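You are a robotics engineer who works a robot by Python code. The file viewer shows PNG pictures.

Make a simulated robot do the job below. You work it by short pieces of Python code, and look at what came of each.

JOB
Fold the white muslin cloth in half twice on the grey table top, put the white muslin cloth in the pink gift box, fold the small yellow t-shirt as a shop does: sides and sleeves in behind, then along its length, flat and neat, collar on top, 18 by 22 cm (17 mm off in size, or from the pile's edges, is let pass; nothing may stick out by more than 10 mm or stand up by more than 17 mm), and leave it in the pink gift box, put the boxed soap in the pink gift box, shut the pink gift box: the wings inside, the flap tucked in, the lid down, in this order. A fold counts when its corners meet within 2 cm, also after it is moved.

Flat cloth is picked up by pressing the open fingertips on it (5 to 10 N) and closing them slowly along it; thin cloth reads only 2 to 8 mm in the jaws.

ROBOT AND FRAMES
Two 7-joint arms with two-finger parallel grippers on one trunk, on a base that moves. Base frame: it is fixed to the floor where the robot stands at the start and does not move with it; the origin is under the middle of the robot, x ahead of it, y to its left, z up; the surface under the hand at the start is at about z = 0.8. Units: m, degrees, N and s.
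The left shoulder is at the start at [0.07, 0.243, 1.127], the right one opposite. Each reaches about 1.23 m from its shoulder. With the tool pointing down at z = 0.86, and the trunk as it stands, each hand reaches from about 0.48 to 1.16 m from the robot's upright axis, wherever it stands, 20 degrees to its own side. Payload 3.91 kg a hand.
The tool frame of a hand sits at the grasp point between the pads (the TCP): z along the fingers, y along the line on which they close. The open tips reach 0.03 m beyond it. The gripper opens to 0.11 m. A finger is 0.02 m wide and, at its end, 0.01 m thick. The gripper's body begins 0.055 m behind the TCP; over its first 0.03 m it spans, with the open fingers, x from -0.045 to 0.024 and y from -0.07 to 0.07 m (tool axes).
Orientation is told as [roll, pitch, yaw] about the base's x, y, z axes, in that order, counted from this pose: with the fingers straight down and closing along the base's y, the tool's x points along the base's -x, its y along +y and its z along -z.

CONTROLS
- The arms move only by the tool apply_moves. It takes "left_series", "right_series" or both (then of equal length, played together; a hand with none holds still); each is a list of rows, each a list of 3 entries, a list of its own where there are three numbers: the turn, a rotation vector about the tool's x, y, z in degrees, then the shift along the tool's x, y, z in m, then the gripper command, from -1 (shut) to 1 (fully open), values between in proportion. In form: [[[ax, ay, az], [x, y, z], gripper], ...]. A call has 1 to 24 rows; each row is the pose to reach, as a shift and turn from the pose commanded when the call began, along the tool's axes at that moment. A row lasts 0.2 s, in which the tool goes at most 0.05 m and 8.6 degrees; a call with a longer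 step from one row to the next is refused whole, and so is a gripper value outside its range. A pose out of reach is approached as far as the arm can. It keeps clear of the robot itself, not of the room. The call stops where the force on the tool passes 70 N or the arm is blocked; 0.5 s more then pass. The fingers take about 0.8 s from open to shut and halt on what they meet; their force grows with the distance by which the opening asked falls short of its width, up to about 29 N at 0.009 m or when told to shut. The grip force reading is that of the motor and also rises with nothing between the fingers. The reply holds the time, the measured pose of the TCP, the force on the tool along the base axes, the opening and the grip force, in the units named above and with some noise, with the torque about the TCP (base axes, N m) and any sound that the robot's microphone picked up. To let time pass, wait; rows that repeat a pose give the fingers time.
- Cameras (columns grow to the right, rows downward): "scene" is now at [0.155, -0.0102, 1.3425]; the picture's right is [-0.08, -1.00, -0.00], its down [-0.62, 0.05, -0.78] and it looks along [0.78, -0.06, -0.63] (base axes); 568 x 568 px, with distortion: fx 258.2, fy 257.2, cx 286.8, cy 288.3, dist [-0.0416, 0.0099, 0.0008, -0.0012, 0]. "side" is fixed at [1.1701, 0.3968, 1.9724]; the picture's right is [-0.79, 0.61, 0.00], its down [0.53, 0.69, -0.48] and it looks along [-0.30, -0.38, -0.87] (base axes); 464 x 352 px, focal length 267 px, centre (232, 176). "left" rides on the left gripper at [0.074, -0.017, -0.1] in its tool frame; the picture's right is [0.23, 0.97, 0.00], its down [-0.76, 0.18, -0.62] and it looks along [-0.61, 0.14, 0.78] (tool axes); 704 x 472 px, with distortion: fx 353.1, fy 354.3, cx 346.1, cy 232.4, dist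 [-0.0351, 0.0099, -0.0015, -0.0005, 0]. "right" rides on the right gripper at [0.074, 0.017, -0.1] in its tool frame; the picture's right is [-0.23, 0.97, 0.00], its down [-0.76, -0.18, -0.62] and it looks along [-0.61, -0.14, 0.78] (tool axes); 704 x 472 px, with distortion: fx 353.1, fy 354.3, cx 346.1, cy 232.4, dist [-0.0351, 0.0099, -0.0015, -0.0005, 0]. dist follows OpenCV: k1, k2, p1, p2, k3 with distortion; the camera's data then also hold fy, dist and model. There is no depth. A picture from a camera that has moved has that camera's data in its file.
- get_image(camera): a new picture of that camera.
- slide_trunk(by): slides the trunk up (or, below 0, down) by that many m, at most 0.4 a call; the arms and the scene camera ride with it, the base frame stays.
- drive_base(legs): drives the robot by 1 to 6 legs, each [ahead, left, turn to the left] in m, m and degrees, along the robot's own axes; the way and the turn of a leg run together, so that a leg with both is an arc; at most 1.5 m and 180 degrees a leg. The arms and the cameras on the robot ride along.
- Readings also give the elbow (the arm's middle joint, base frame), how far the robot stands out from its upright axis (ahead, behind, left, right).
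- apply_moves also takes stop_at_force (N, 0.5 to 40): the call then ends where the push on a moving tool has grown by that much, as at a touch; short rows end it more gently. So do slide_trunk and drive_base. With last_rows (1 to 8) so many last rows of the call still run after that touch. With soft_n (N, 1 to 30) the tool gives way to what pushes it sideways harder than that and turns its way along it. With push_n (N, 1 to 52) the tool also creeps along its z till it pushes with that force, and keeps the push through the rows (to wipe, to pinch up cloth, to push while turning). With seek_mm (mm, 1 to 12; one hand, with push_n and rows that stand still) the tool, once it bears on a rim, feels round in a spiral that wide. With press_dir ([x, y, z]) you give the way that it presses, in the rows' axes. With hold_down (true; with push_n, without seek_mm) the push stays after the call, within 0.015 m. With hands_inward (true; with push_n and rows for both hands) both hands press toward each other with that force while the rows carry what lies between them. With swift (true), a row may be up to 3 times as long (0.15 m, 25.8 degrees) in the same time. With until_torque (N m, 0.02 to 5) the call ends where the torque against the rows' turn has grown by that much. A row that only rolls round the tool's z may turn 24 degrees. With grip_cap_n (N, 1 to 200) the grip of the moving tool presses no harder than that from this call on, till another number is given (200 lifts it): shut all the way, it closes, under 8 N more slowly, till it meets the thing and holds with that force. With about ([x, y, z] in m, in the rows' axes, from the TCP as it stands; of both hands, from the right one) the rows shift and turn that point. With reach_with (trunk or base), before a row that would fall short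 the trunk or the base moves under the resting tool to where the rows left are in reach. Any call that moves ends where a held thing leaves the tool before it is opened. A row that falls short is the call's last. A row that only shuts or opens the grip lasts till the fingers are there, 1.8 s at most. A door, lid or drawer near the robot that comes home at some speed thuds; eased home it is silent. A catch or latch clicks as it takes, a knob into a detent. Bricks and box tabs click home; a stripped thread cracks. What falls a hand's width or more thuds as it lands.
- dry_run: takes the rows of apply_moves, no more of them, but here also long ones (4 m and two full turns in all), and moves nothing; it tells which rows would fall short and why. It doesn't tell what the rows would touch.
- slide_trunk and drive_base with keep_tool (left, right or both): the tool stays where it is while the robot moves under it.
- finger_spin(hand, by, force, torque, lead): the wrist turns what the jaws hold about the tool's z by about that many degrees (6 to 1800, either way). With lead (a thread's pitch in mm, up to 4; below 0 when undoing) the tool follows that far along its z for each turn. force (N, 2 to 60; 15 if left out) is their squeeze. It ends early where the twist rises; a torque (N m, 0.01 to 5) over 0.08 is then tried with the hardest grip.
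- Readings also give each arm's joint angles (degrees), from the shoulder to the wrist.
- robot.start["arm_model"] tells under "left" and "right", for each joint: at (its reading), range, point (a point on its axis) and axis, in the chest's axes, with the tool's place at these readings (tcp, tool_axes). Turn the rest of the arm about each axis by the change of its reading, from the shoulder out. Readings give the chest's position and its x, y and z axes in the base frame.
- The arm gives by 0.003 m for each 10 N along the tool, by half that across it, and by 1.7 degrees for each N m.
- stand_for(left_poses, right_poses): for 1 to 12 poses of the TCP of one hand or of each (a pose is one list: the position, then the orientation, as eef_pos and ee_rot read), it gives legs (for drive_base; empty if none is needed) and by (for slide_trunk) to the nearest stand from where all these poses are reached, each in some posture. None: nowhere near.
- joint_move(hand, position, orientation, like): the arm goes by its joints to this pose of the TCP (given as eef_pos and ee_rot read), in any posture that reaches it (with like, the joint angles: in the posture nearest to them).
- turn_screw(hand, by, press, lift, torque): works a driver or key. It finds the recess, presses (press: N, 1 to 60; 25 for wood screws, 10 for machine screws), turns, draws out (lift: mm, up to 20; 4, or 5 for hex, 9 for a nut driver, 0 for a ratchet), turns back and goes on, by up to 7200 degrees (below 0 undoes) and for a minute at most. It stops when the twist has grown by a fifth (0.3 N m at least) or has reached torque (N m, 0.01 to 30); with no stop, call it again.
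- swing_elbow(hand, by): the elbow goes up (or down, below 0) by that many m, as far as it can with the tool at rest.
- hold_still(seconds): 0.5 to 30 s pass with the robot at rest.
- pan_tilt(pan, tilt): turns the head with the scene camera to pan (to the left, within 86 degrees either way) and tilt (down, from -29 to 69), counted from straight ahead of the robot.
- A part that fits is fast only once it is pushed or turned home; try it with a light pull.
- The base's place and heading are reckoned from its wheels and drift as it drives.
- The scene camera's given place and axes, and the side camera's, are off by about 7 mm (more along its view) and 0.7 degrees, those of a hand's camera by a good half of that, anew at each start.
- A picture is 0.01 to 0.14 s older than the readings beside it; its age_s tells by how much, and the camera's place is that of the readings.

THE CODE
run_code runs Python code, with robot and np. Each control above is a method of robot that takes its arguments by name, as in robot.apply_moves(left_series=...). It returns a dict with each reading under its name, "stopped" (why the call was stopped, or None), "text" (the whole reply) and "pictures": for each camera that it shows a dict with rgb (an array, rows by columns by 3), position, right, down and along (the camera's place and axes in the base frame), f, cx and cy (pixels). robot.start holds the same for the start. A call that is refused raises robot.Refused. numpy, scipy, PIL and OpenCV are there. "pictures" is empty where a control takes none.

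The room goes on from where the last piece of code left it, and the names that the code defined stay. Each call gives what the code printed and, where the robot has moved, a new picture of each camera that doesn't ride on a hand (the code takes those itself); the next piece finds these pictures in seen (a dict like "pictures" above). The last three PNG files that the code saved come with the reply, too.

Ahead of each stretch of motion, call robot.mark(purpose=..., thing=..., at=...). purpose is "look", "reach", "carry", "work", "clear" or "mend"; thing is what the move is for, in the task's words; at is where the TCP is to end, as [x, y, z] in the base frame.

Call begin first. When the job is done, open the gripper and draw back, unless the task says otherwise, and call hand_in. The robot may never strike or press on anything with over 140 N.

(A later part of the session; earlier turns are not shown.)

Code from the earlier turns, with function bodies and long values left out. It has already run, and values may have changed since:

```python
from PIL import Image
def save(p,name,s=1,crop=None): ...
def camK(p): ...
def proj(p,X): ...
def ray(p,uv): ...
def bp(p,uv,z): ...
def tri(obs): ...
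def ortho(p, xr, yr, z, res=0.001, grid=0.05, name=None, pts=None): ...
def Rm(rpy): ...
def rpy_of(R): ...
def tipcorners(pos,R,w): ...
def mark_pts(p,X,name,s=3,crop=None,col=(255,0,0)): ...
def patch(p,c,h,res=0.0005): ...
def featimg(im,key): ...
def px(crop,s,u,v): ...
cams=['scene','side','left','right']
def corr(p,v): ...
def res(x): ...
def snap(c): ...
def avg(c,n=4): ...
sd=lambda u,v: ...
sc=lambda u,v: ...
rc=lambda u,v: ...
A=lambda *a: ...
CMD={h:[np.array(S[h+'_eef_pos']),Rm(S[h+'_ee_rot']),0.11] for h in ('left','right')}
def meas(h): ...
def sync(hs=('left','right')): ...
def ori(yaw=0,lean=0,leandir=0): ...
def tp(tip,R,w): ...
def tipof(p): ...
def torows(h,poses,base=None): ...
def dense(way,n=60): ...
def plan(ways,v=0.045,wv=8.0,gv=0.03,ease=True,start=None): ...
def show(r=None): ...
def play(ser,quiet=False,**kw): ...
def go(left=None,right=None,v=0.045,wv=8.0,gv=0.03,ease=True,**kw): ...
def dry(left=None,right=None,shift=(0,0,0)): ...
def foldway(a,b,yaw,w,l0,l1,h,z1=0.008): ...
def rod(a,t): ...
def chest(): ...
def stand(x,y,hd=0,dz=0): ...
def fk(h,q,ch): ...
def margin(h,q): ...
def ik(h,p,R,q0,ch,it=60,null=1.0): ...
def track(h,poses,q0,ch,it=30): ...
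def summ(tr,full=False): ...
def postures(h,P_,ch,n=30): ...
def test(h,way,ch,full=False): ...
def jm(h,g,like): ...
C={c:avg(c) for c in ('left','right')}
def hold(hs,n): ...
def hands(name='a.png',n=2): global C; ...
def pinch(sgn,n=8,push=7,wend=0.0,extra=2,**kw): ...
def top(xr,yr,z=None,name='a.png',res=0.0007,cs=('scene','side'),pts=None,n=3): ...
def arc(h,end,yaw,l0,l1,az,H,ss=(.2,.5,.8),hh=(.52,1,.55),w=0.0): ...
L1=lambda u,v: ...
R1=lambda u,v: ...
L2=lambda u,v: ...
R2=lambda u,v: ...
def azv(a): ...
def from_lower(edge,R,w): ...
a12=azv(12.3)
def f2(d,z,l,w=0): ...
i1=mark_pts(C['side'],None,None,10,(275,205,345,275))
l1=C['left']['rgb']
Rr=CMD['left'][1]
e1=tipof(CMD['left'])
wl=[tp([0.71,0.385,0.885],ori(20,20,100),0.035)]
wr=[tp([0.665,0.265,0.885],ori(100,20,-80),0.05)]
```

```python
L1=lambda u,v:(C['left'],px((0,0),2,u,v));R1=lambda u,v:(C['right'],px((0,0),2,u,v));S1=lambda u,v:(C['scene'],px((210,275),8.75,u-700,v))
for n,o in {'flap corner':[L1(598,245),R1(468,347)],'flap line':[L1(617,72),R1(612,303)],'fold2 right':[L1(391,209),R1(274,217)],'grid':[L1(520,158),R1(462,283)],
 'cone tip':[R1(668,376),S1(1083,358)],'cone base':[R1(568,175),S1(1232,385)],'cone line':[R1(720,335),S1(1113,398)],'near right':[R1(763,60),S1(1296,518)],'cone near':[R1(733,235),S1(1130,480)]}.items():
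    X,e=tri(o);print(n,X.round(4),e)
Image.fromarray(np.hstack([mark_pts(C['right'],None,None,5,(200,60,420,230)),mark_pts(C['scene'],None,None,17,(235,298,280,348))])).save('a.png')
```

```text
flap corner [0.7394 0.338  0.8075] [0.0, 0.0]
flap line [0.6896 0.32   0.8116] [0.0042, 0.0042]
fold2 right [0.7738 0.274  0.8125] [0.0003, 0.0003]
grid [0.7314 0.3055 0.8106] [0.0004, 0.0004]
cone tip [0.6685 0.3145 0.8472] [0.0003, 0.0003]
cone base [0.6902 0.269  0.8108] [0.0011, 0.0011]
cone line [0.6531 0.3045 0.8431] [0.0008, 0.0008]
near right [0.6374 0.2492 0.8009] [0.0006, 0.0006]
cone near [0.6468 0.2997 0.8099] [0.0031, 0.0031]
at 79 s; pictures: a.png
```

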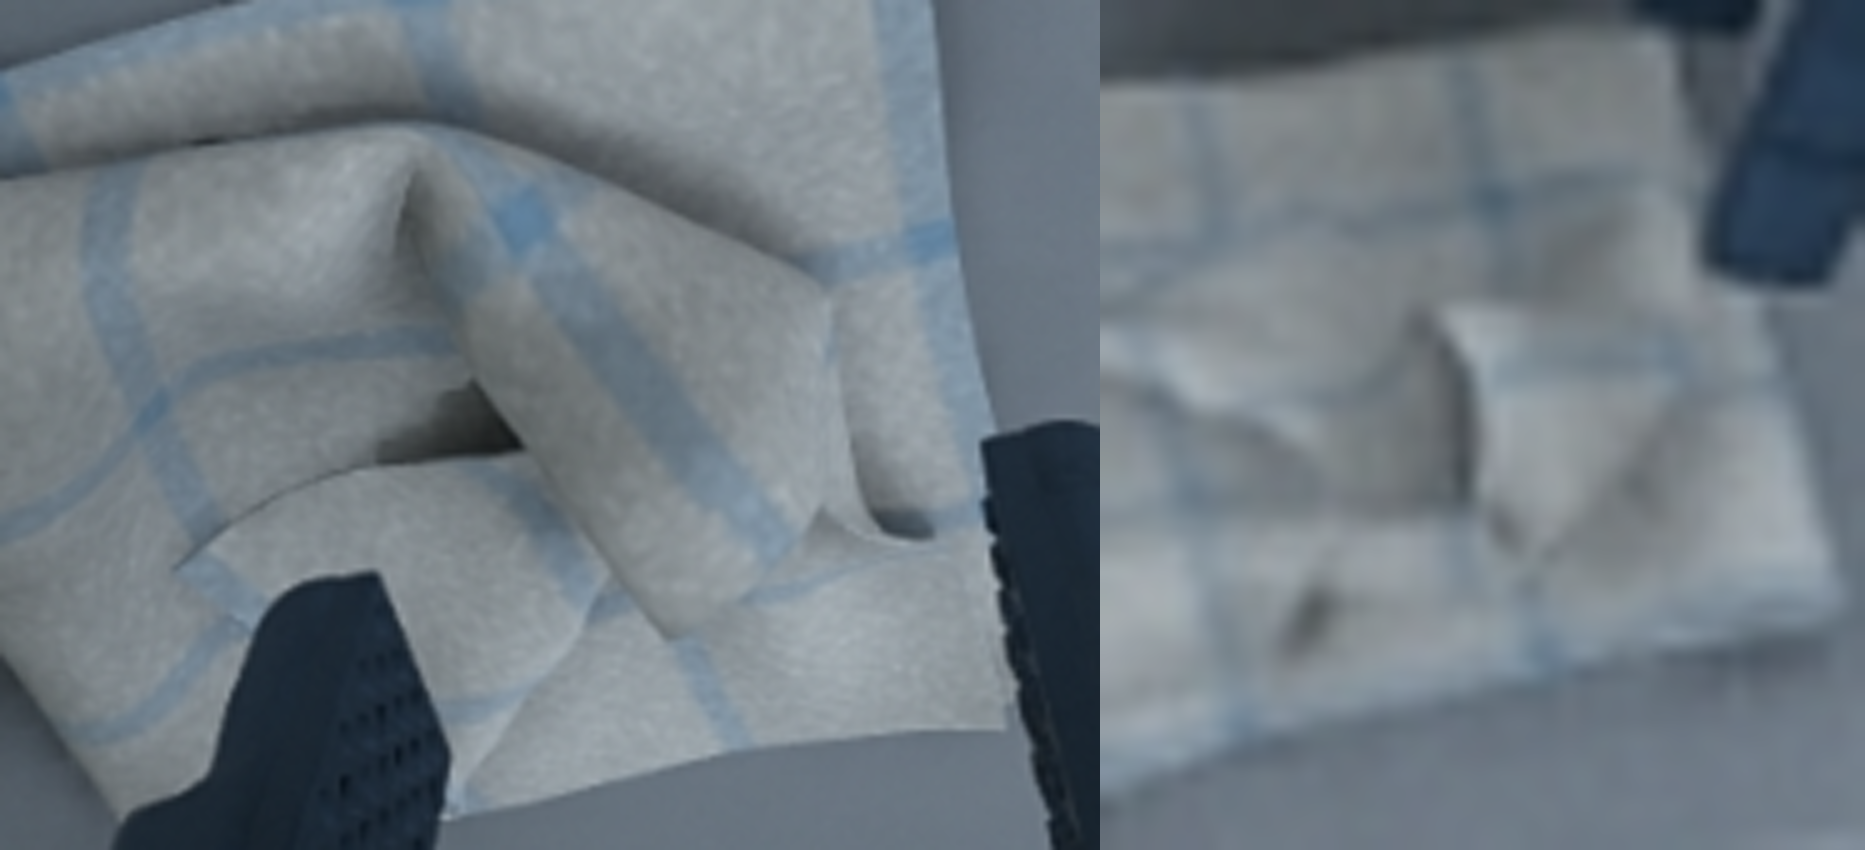

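```python
Rc=ori(118,20,-62)
wl=[tp([0.715,0.41,0.885],ori(20,22,100),0.035),tp([0.72,0.425,0.885],ori(20,25,100),0.035)]
wr=[tp([0.664,0.298,0.862],Rc,0.045),tp([0.660,0.309,0.830],Rc,0.045)]
print(dry(wl,wr))
robot.mark(purpose='mend',thing='white muslin cloth',at=list(map(float,wr[-1][0])))
go(left=wl,right=wr,v=0.02)
for c in ('left','right'): C[c]=avg(c,2)
Image.fromarray(np.hstack([mark_pts(C['left'],None,None,2,(100,0,550,300)),mark_pts(C['right'],None,None,2,(130,0,580,300))])).save('a.png')
```

```text
every row is in reach
t 81.1 stopped None
left tip [0.7202 0.426  0.8843] rot [-24.9, 4.2, 19.2] err [ 0.1  1.1 -0.8] F [0.4, 0.0, -0.9] w 0.035 gf 0.1 q [54.5, 46.8, -49.2, 114.7, 82.5, -87.5, 77.6]
right tip [0.6602 0.3088 0.8294] rot [-0.1, -20.0, 118.0] err [ 0.2 -0.2 -0.6] F [-0.4, -0.4, 0.5] w 0.0456 gf 0.1 q [102.7, 29.2, -115.0, 110.3, 109.4, -54.0, -47.6]
left joints allow a turn about the tool's z of: [250.0, -90.0] | right joints allow a turn about the tool's z of: [250.0, -120.0]
at 81 s; pictures: scene, side, a.png
```

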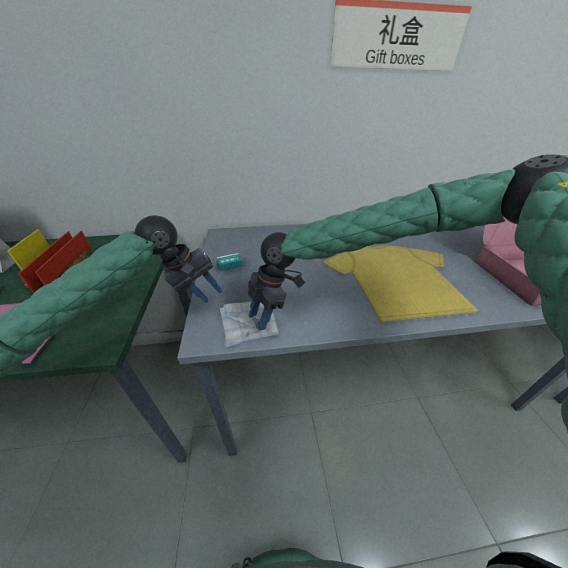

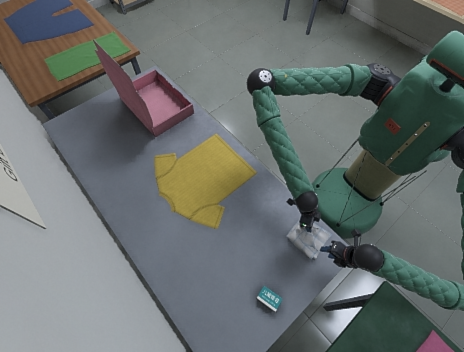

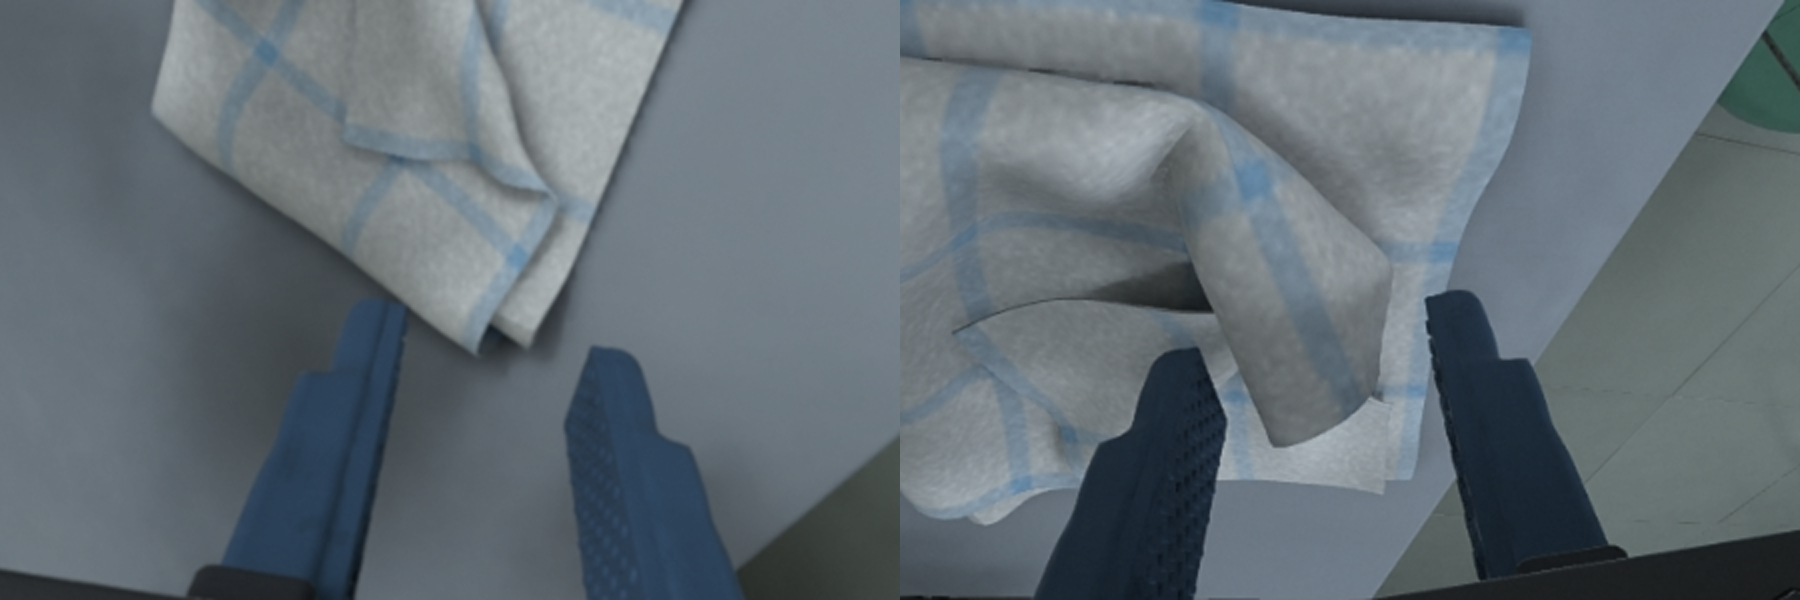

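```python
go(right=[tp([0.660,0.309,0.830],Rc,0.0)],gv=0.012,ease=False,quiet=True)
CMD['right'][2]=0.0
wr=[tp([0.657,0.292,0.842],ori(140,28,-80),0),tp([0.650,0.272,0.838],ori(165,38,-93),0)]
print(dry(None,wr+[tp([0.645,0.268,0.818],ori(177,45,-93),0)]))
go(right=wr,v=0.012,wv=7)
for c in cams: C[c]=avg(c,3)
Image.fromarray(np.hstack([C['left']['rgb'],C['right']['rgb']])).save('a.png')
Image.fromarray(np.hstack([mark_pts(C['side'],None,None,10,(275,205,345,275)),mark_pts(C['scene'],None,None,8.75,(210,275,290,355))])).save('c.png')
```

```text
every row is in reach
t 85.3 stopped None
left tip [0.7199 0.4255 0.8844] rot [-24.8, 4.2, 19.2] err [-0.2  0.5 -0.6] F [0.5, -0.3, -0.2] w 0.035 gf 0.0 q [54.3, 46.8, -49.3, 114.6, 82.3, -87.3, 77.5]
right tip [0.6499 0.2708 0.8384] rot [-37.4, -7.4, 167.5] err [-0.  -1.3  0.4] F [-0.8, -0.5, 0.8] w 0.002 gf 29.2 q [94.4, 44.0, -108.7, 120.1, 95.0, -37.6, -94.9]
right joints allow a turn about the tool's z of: [320.0, -70.0]
at 85 s; pictures: scene, side, a.png, c.png
```

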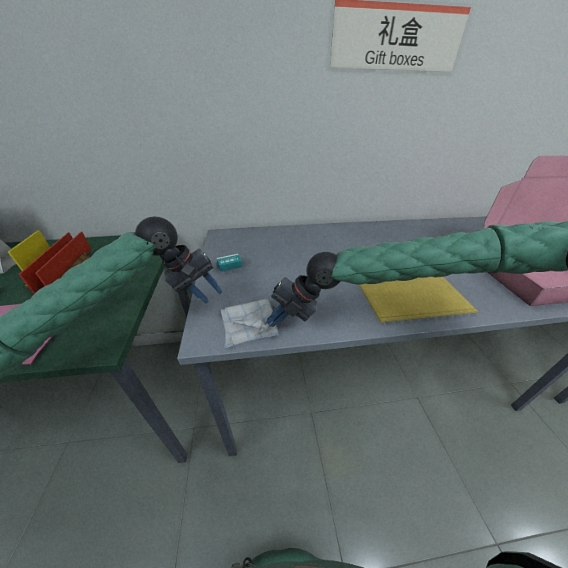

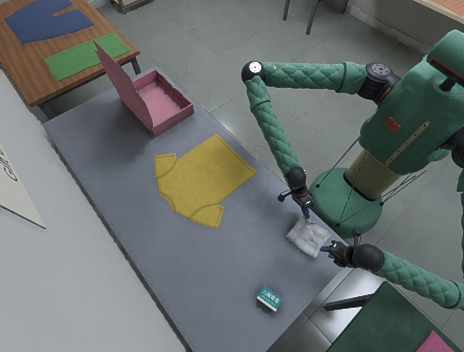

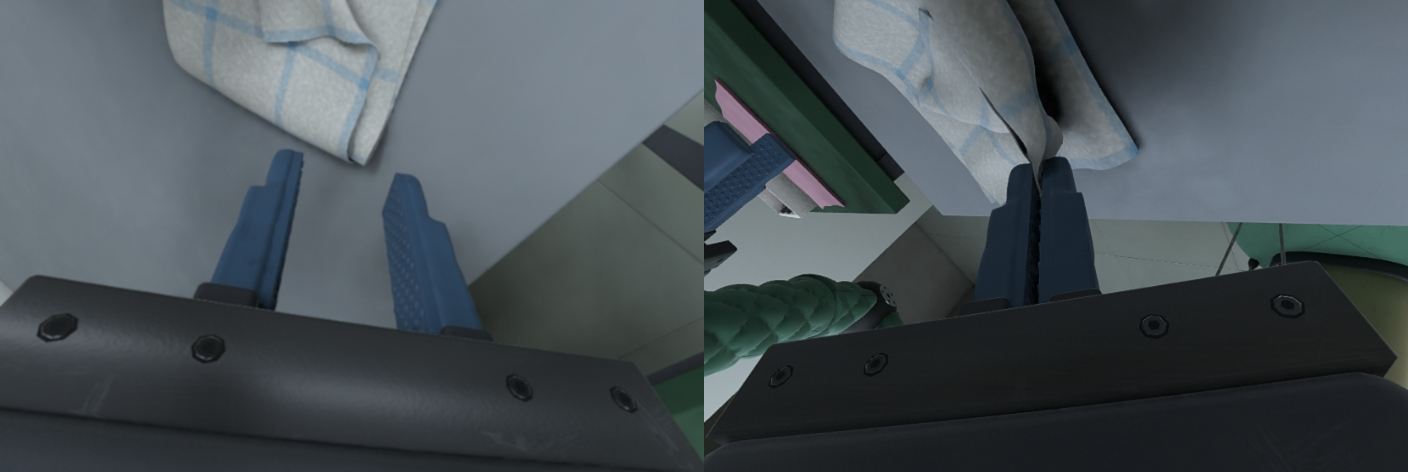

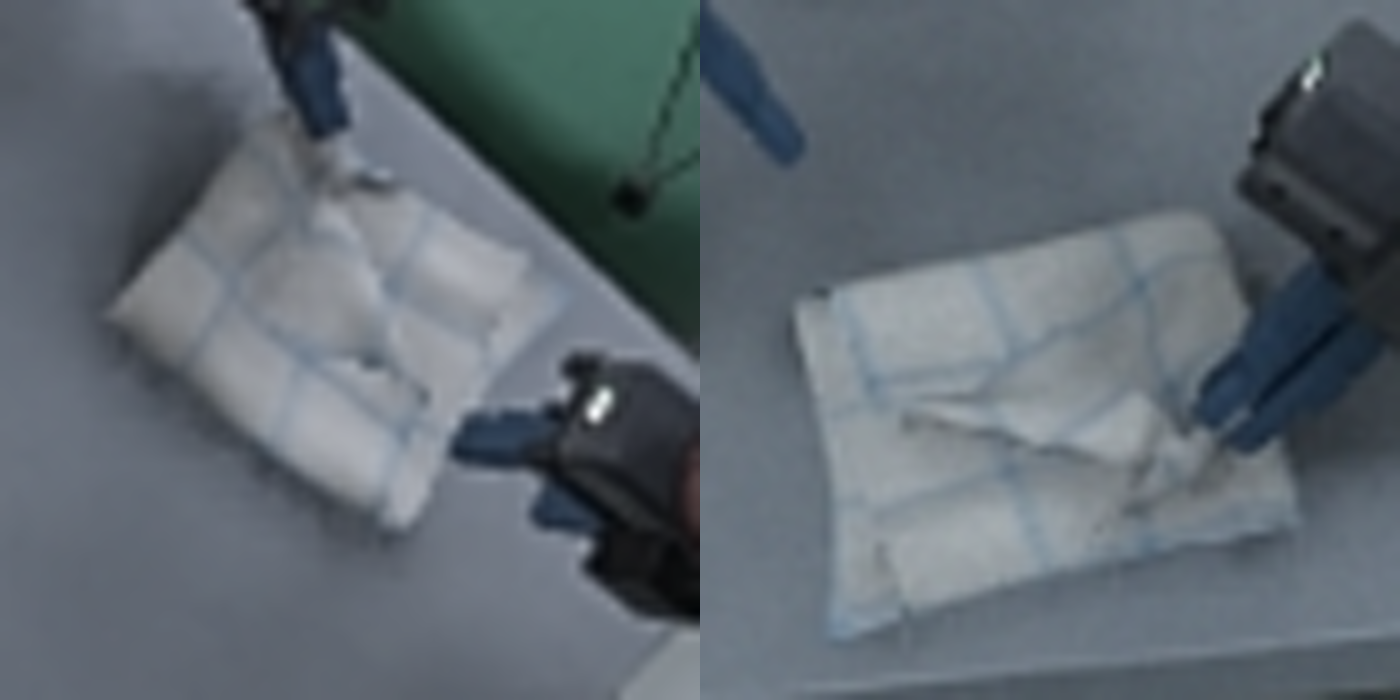

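```python
top((0.58,0.82),(0.22,0.46),cs=('scene','side','left'),res=0.00045,name='b.png',n=6,z=0.808)
Image.fromarray(np.hstack([mark_pts(C['left'],None,None,3,(150,0,450,200)),mark_pts(C['right'],None,None,2.5,(110,0,450,240))])).save('a.png')
```

```text
at 85 s; pictures: b.png, a.png
```

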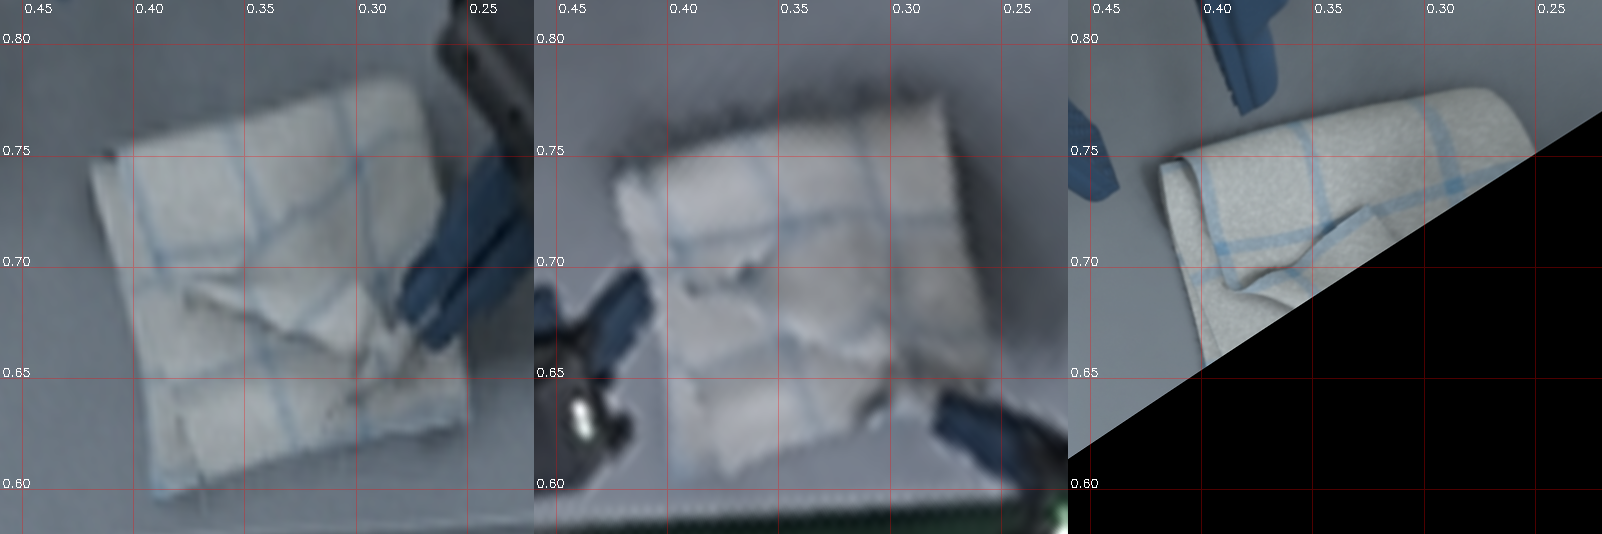

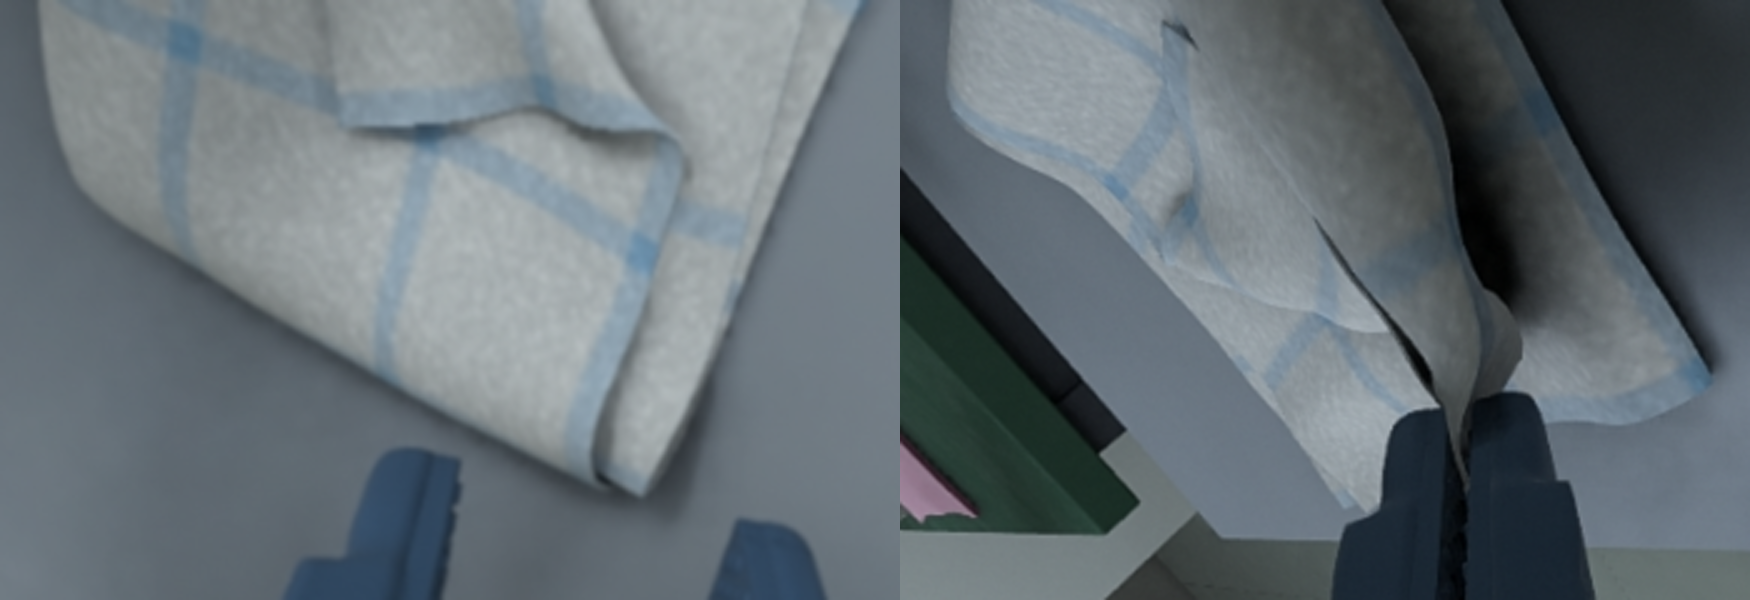

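```python
X,e=tri([(C['left'],px((150,0),3,342,127)),(C['right'],px((110,0),2.5,1163-900,22))]);print(X,e)
Rr2=ori(170,45,-97)
Rl=ori(-99,10,81)
wl=[tp([0.718,0.38,0.875],ori(-45,15,90),0.035),tp([0.716,0.335,0.845],Rl,0.036)]
wr=[tp([0.648,0.273,0.826],ori(168,42,-95),0),tp([0.646,0.274,0.816],Rr2,0)]
print(dry(wl,wr))
robot.mark(purpose='mend',thing='white muslin cloth',at=[0.716,0.33,0.84])
go(left=wl,right=wr,v=0.03)
for c in cams: C[c]=avg(c,3)
Image.fromarray(np.hstack([mark_pts(C['left'],None,None,2,(130,0,580,300)),mark_pts(C['right'],None,None,2,(80,0,530,300))])).save('a.png')
```

```text
[0.72783803 0.32637793 0.80894102] [0.0001, 0.0001]
every row is in reach
t 89.4 stopped None
left tip [0.7158 0.3352 0.8439] rot [0.0, -10.1, -99.0] err [-0.2  0.3 -1.1] F [0.1, -0.1, 0.3] w 0.035 gf 0.1 q [64.6, 36.4, -65.1, 109.9, 78.4, -96.1, -31.4]
right tip [0.6464 0.2739 0.8164] rot [-45.2, -1.9, 170.7] err [ 0.3 -0.1  0.3] F [-0.6, -0.6, 0.8] w 0.002 gf 29.3 q [90.6, 46.0, -109.1, 121.4, 88.1, -29.0, -98.6]
left joints allow a turn about the tool's z of: [140.0, -210.0] | right joints allow a turn about the tool's z of: [330.0, -70.0]
at 90 s; pictures: scene, side, a.png
```

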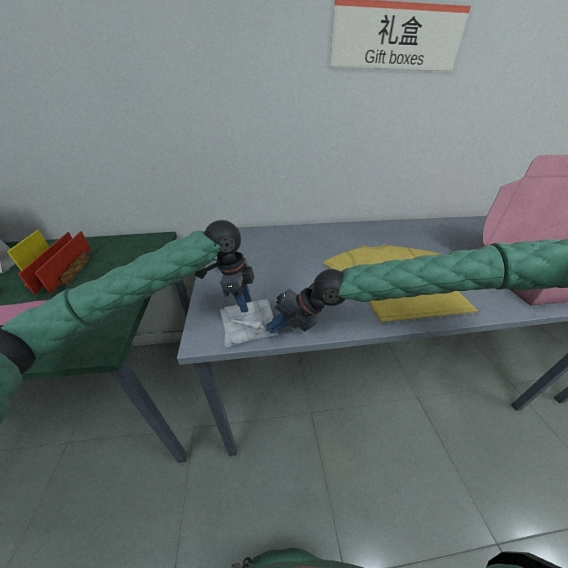

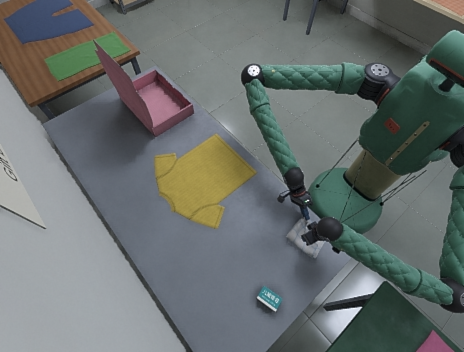

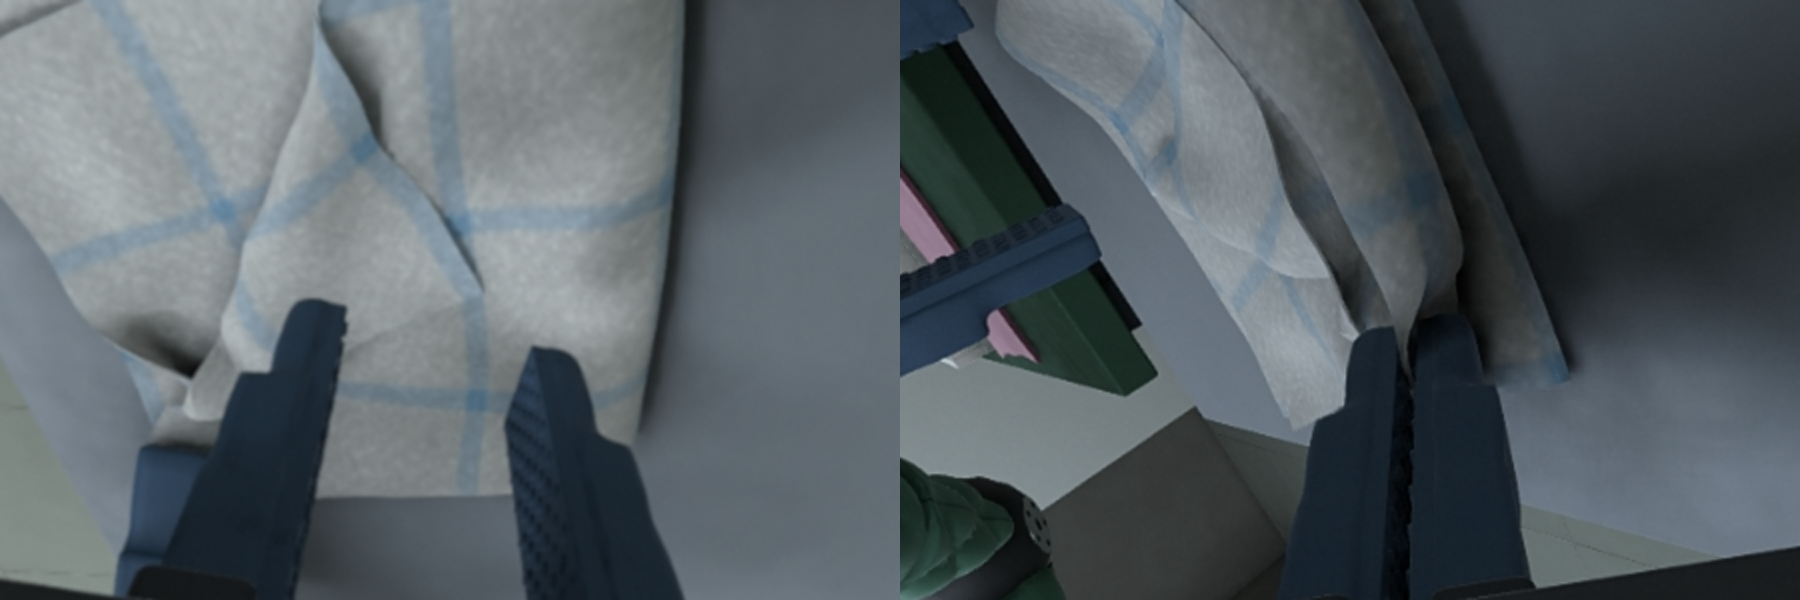

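```python
cf=bp(C['left'],px((130,0),2,482,292),0.809);print(cf)
a171=azv(171)
t1=A(cf[0],cf[1],0)+a171*0.009
go(left=[tp(t1+A(0,0,0.825),Rl,0.036),tp(t1+A(0,0,0.8075),Rl,0.036)],v=0.012)
for c in ('left','right'): C[c]=avg(c,2)
Image.fromarray(np.hstack([mark_pts(C['left'],None,None,2,(130,0,580,300)),mark_pts(C['right'],None,None,2,(80,0,530,300))])).save('a.png')
```

```text
[0.7260953  0.33259466 0.809     ]
t 90.9 stopped None
left tip [0.7174 0.3349 0.8064] rot [0.0, -10.1, -99.0] err [ 0.2  1.  -1.1] F [0.6, 0.0, 0.2] w 0.035 gf 0.0 q [62.4, 36.4, -66.3, 108.9, 76.0, -94.0, -32.6]
right tip [0.6464 0.2739 0.8164] rot [-45.2, -1.9, 170.7] err [ 0.3 -0.1  0.3] F [-0.6, -0.6, 0.8] w 0.002 gf 28.9 q [90.6, 46.0, -109.1, 121.4, 88.1, -29.0, -98.6]
left joints allow a turn about the tool's z of: [140.0, -210.0]
at 91 s; pictures: scene, side, a.png
```

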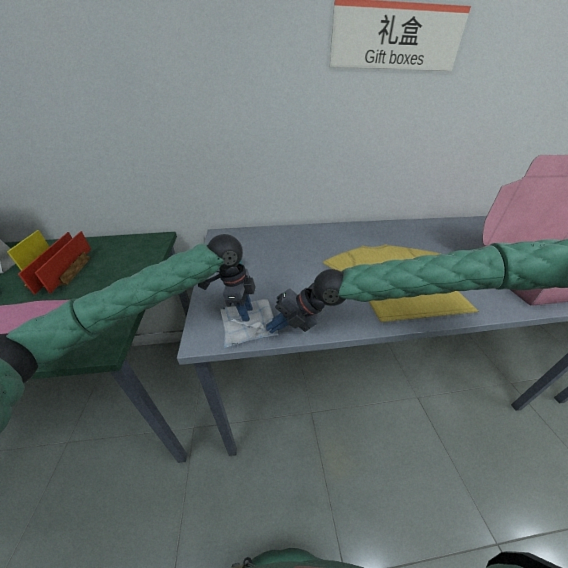

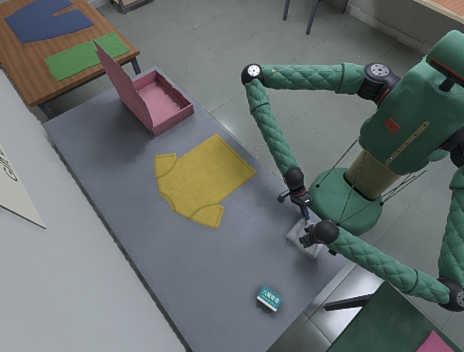

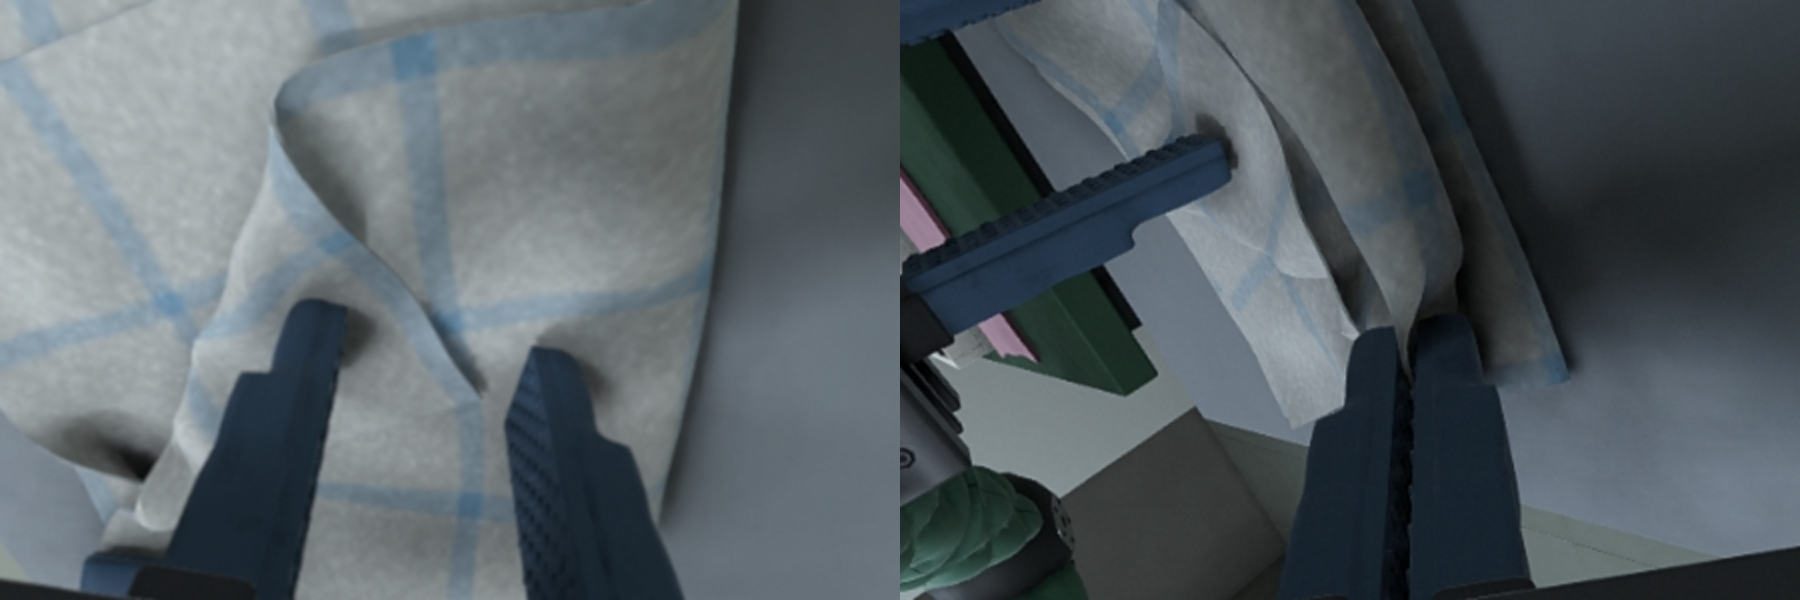

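```python
t2=t1+a171*0.0165
go(left=[tp(t1+a171*0.008+A(0,0,0.8078),Rl,0.02),tp(t2+A(0,0,0.809),Rl,0.0)],v=0.01,gv=0.008,ease=False)
C['left']=avg('left',2);i1=mark_pts(C['left'],None,None,2,(130,0,580,300))
go(left=[tp(t2+azv(160)*0.015+A(0,0,0.828),ori(-103,12,110),0.0)],v=0.012)
for c in cams: C[c]=avg(c,2)
Image.fromarray(np.hstack([i1,mark_pts(C['left'],None,None,2,(130,0,580,300))])).save('a.png')
Image.fromarray(np.hstack([mark_pts(C['right'],None,None,2,(0,0,450,350)),mark_pts(C['scene'],None,None,8.75,(210,275,290,355))])).save('c.png')
```

```text
t 92.2 stopped None
left tip [0.7005 0.337  0.8084] rot [0.3, -10.0, -99.1] err [-0.5  0.5 -0.6] F [0.5, 0.0, 0.2] w 0.0 gf 22.4 q [61.9, 37.3, -66.2, 111.5, 75.7, -94.1, -31.1]
right tip [0.6463 0.274  0.8165] rot [-45.2, -1.9, 170.7] err [ 0.2 -0.   0.4] F [-0.7, -0.5, 0.7] w 0.002 gf 29.3 q [90.6, 46.0, -109.1, 121.4, 88.2, -29.0, -98.6]
left joints allow a turn about the tool's z of: [140.0, -210.0]
t 93.3 stopped None
left tip [0.6859 0.3426 0.8276] rot [6.5, -9.9, -103.7] err [-0.9  0.8 -0.3] F [0.5, 0.0, -0.5] w 0.0 gf 22.5 q [62.0, 39.7, -65.6, 116.7, 72.6, -92.1, -33.0]
right tip [0.6464 0.274  0.8165] rot [-45.2, -1.9, 170.7] err [ 0.3 -0.   0.4] F [-0.7, -0.5, 0.6] w 0.002 gf 29.0 q [90.6, 46.0, -109.1, 121.3, 88.2, -29.0, -98.7]
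left joints allow a turn about the tool's z of: [140.0, -210.0]
at 93 s; pictures: scene, side, a.png, c.png
```

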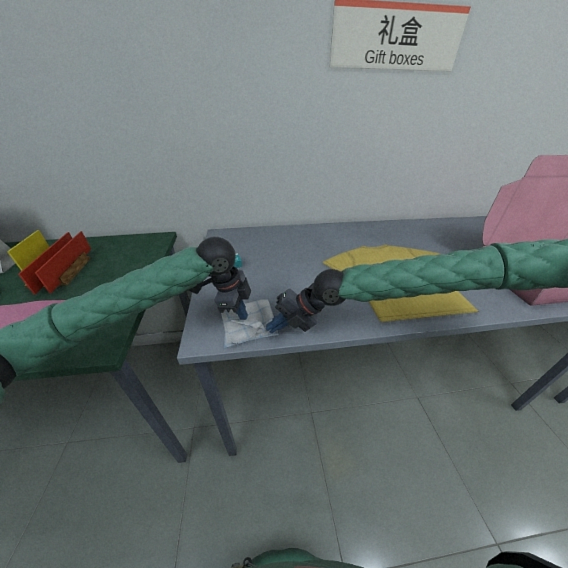

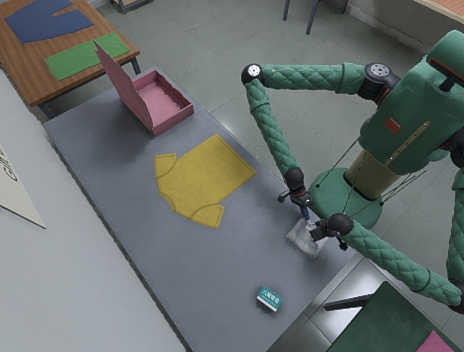

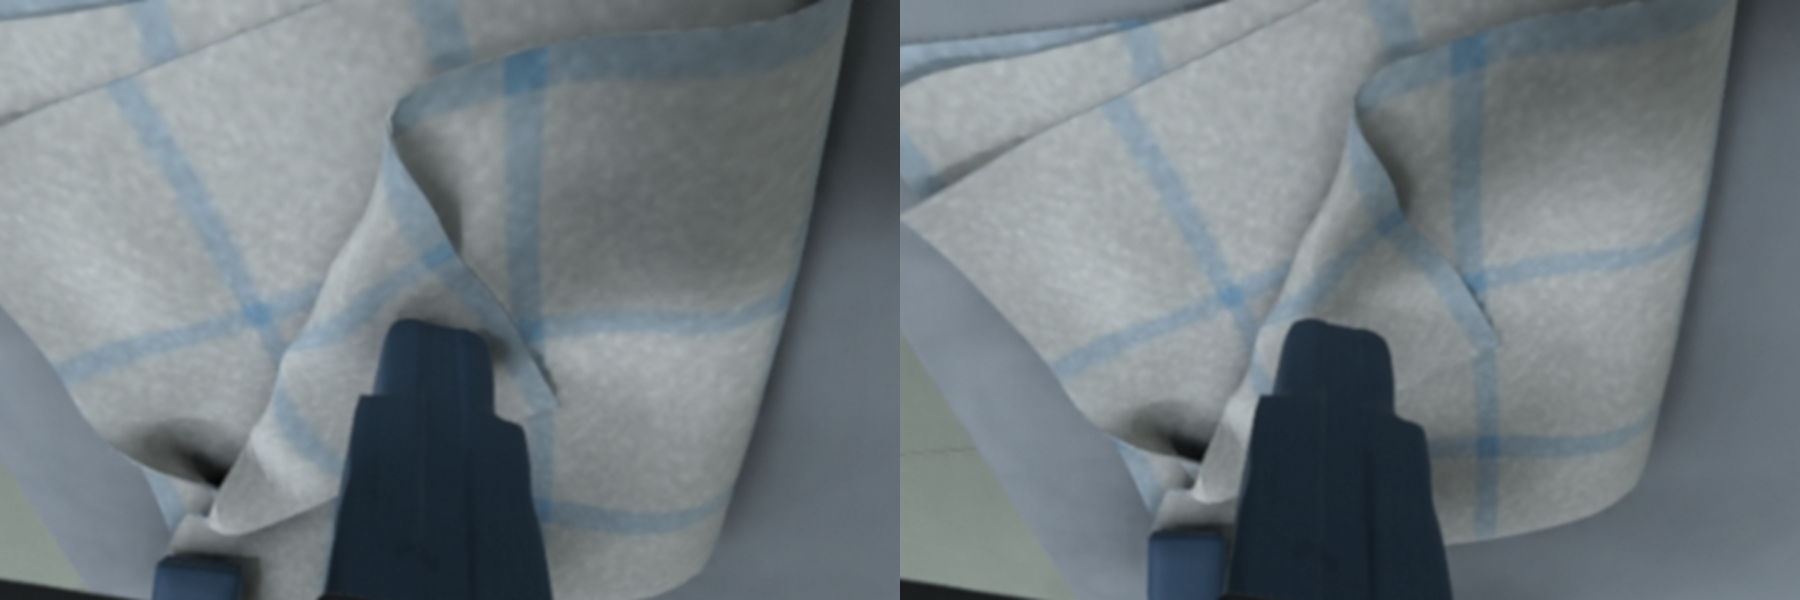

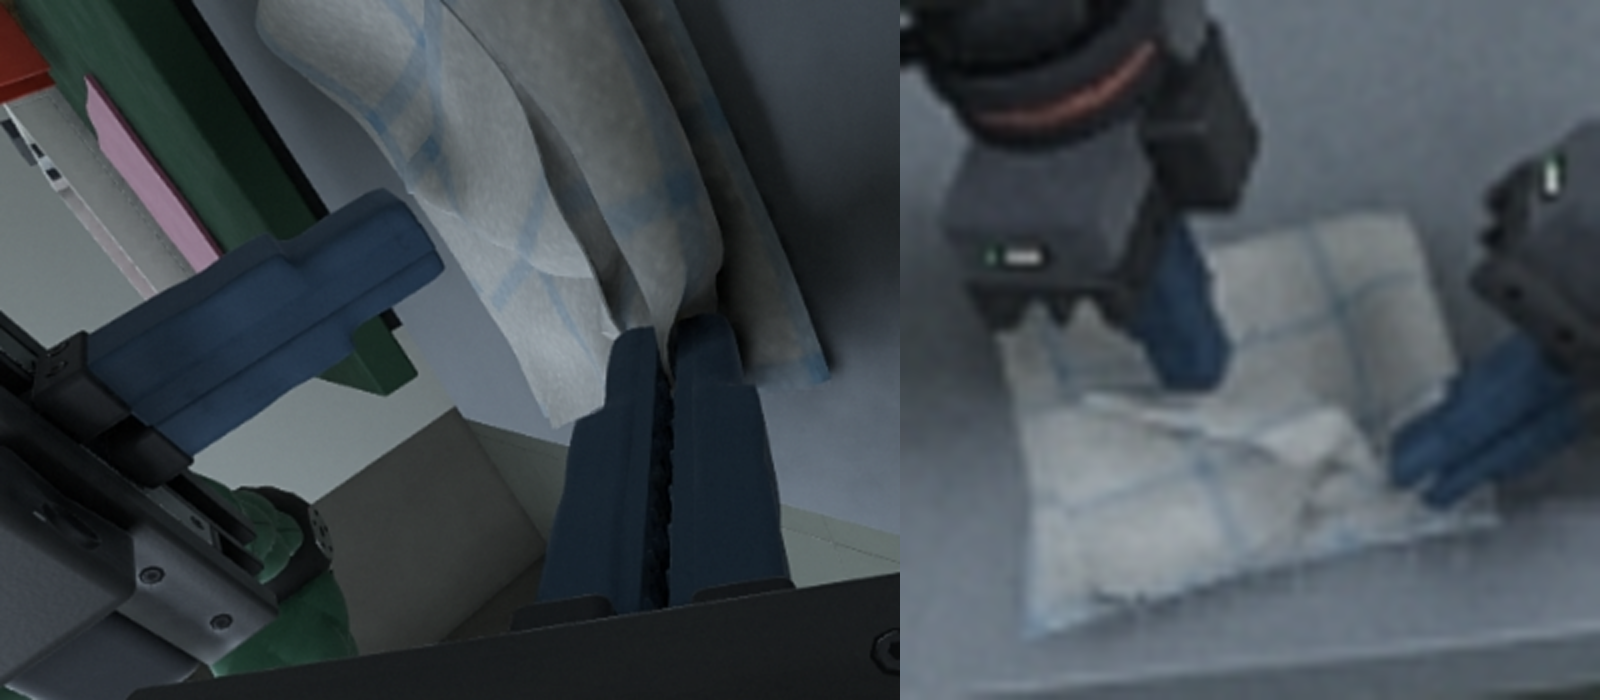

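```python
cf=bp(C['left'],px((130,0),2,1498-900,343),0.806);print(cf)
a168=azv(168);Rl=ori(-102,6,78)
t1=A(cf[0],cf[1],0)+a168*0.026
go(left=[tp(t1+A(0,0,0.820),Rl,0.022),tp(t1+A(0,0,0.808),Rl,0.022)],v=0.012,quiet=True)
play(hold(('left',),4),push_n=4.5);sync(['left'])
C['left']=avg('left',2);i1=mark_pts(C['left'],None,None,2,(130,0,580,300))
pinch({'left':a168},n=4,extra=2,push=4.5)
t2=tipof(CMD['left'])
go(left=[tp(t2+azv(165)*0.003+A(0,0,0.012),Rl,0.0),tp(t2+azv(160)*0.015+A(0,0,0.026),ori(-105,10,120),0.0)],v=0.012);sync(['left'])
for c in cams: C[c]=avg(c,2)
Image.fromarray(np.hstack([i1,mark_pts(C['left'],None,None,2,(130,0,580,300))])).save('a.png')
Image.fromarray(np.hstack([mark_pts(C['right'],None,None,2,(0,0,450,350)),mark_pts(C['scene'],None,None,8.75,(210,275,290,355))])).save('c.png')
```

```text
[0.72664542 0.33117381 0.806     ]
t 95.4 stopped None
left tip [0.7006 0.3367 0.8039] rot [0.3, -5.9, -102.2] err [-0.8  0.1 -4.1] F [0.4, 0.4, 4.8] w 0.022 gf 0.2 q [63.2, 36.2, -68.1, 111.0, 74.1, -96.8, -33.1]
right tip [0.6463 0.2739 0.8165] rot [-45.2, -1.9, 170.7] err [ 0.2 -0.1  0.4] F [-0.9, -0.3, 0.4] w 0.002 gf 29.2 q [90.6, 46.0, -109.1, 121.4, 88.2, -29.0, -98.6]
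left joints allow a turn about the tool's z of: [140.0, -210.0]
t 96.8 stopped None
left tip [0.6921 0.3387 0.8039] rot [0.4, -5.9, -102.2] err [0.7 0.1 0. ] F [2.0, -0.7, 4.0] w 0.0012 gf 28.5 q [62.9, 36.7, -68.1, 112.3, 74.0, -96.8, -32.5]
right tip [0.6464 0.2739 0.8163] rot [-45.2, -1.9, 170.7] err [ 0.3 -0.1  0.2] F [-1.0, -0.1, 0.4] w 0.002 gf 28.9 q [90.6, 46.0, -109.1, 121.3, 88.2, -29.0, -98.7]
left joints allow a turn about the tool's z of: [140.0, -210.0]
t 98.1 stopped None
left tip [0.6777 0.3441 0.8281] rot [6.9, -7.2, -105.3] err [-0.2  0.3 -1.8] F [0.5, -0.1, 0.2] w 0.0012 gf 28.9 q [62.6, 39.6, -66.6, 118.0, 71.3, -93.9, -33.2]
right tip [0.6466 0.274  0.8164] rot [-45.2, -1.9, 170.7] err [ 0.5 -0.   0.3] F [-0.6, -0.3, 0.5] w 0.002 gf 29.0 q [90.6, 46.0, -109.1, 121.3, 88.2, -29.0, -98.7]
left joints allow a turn about the tool's z of: [140.0, -210.0]
at 98 s; pictures: scene, side, a.png, c.png
```

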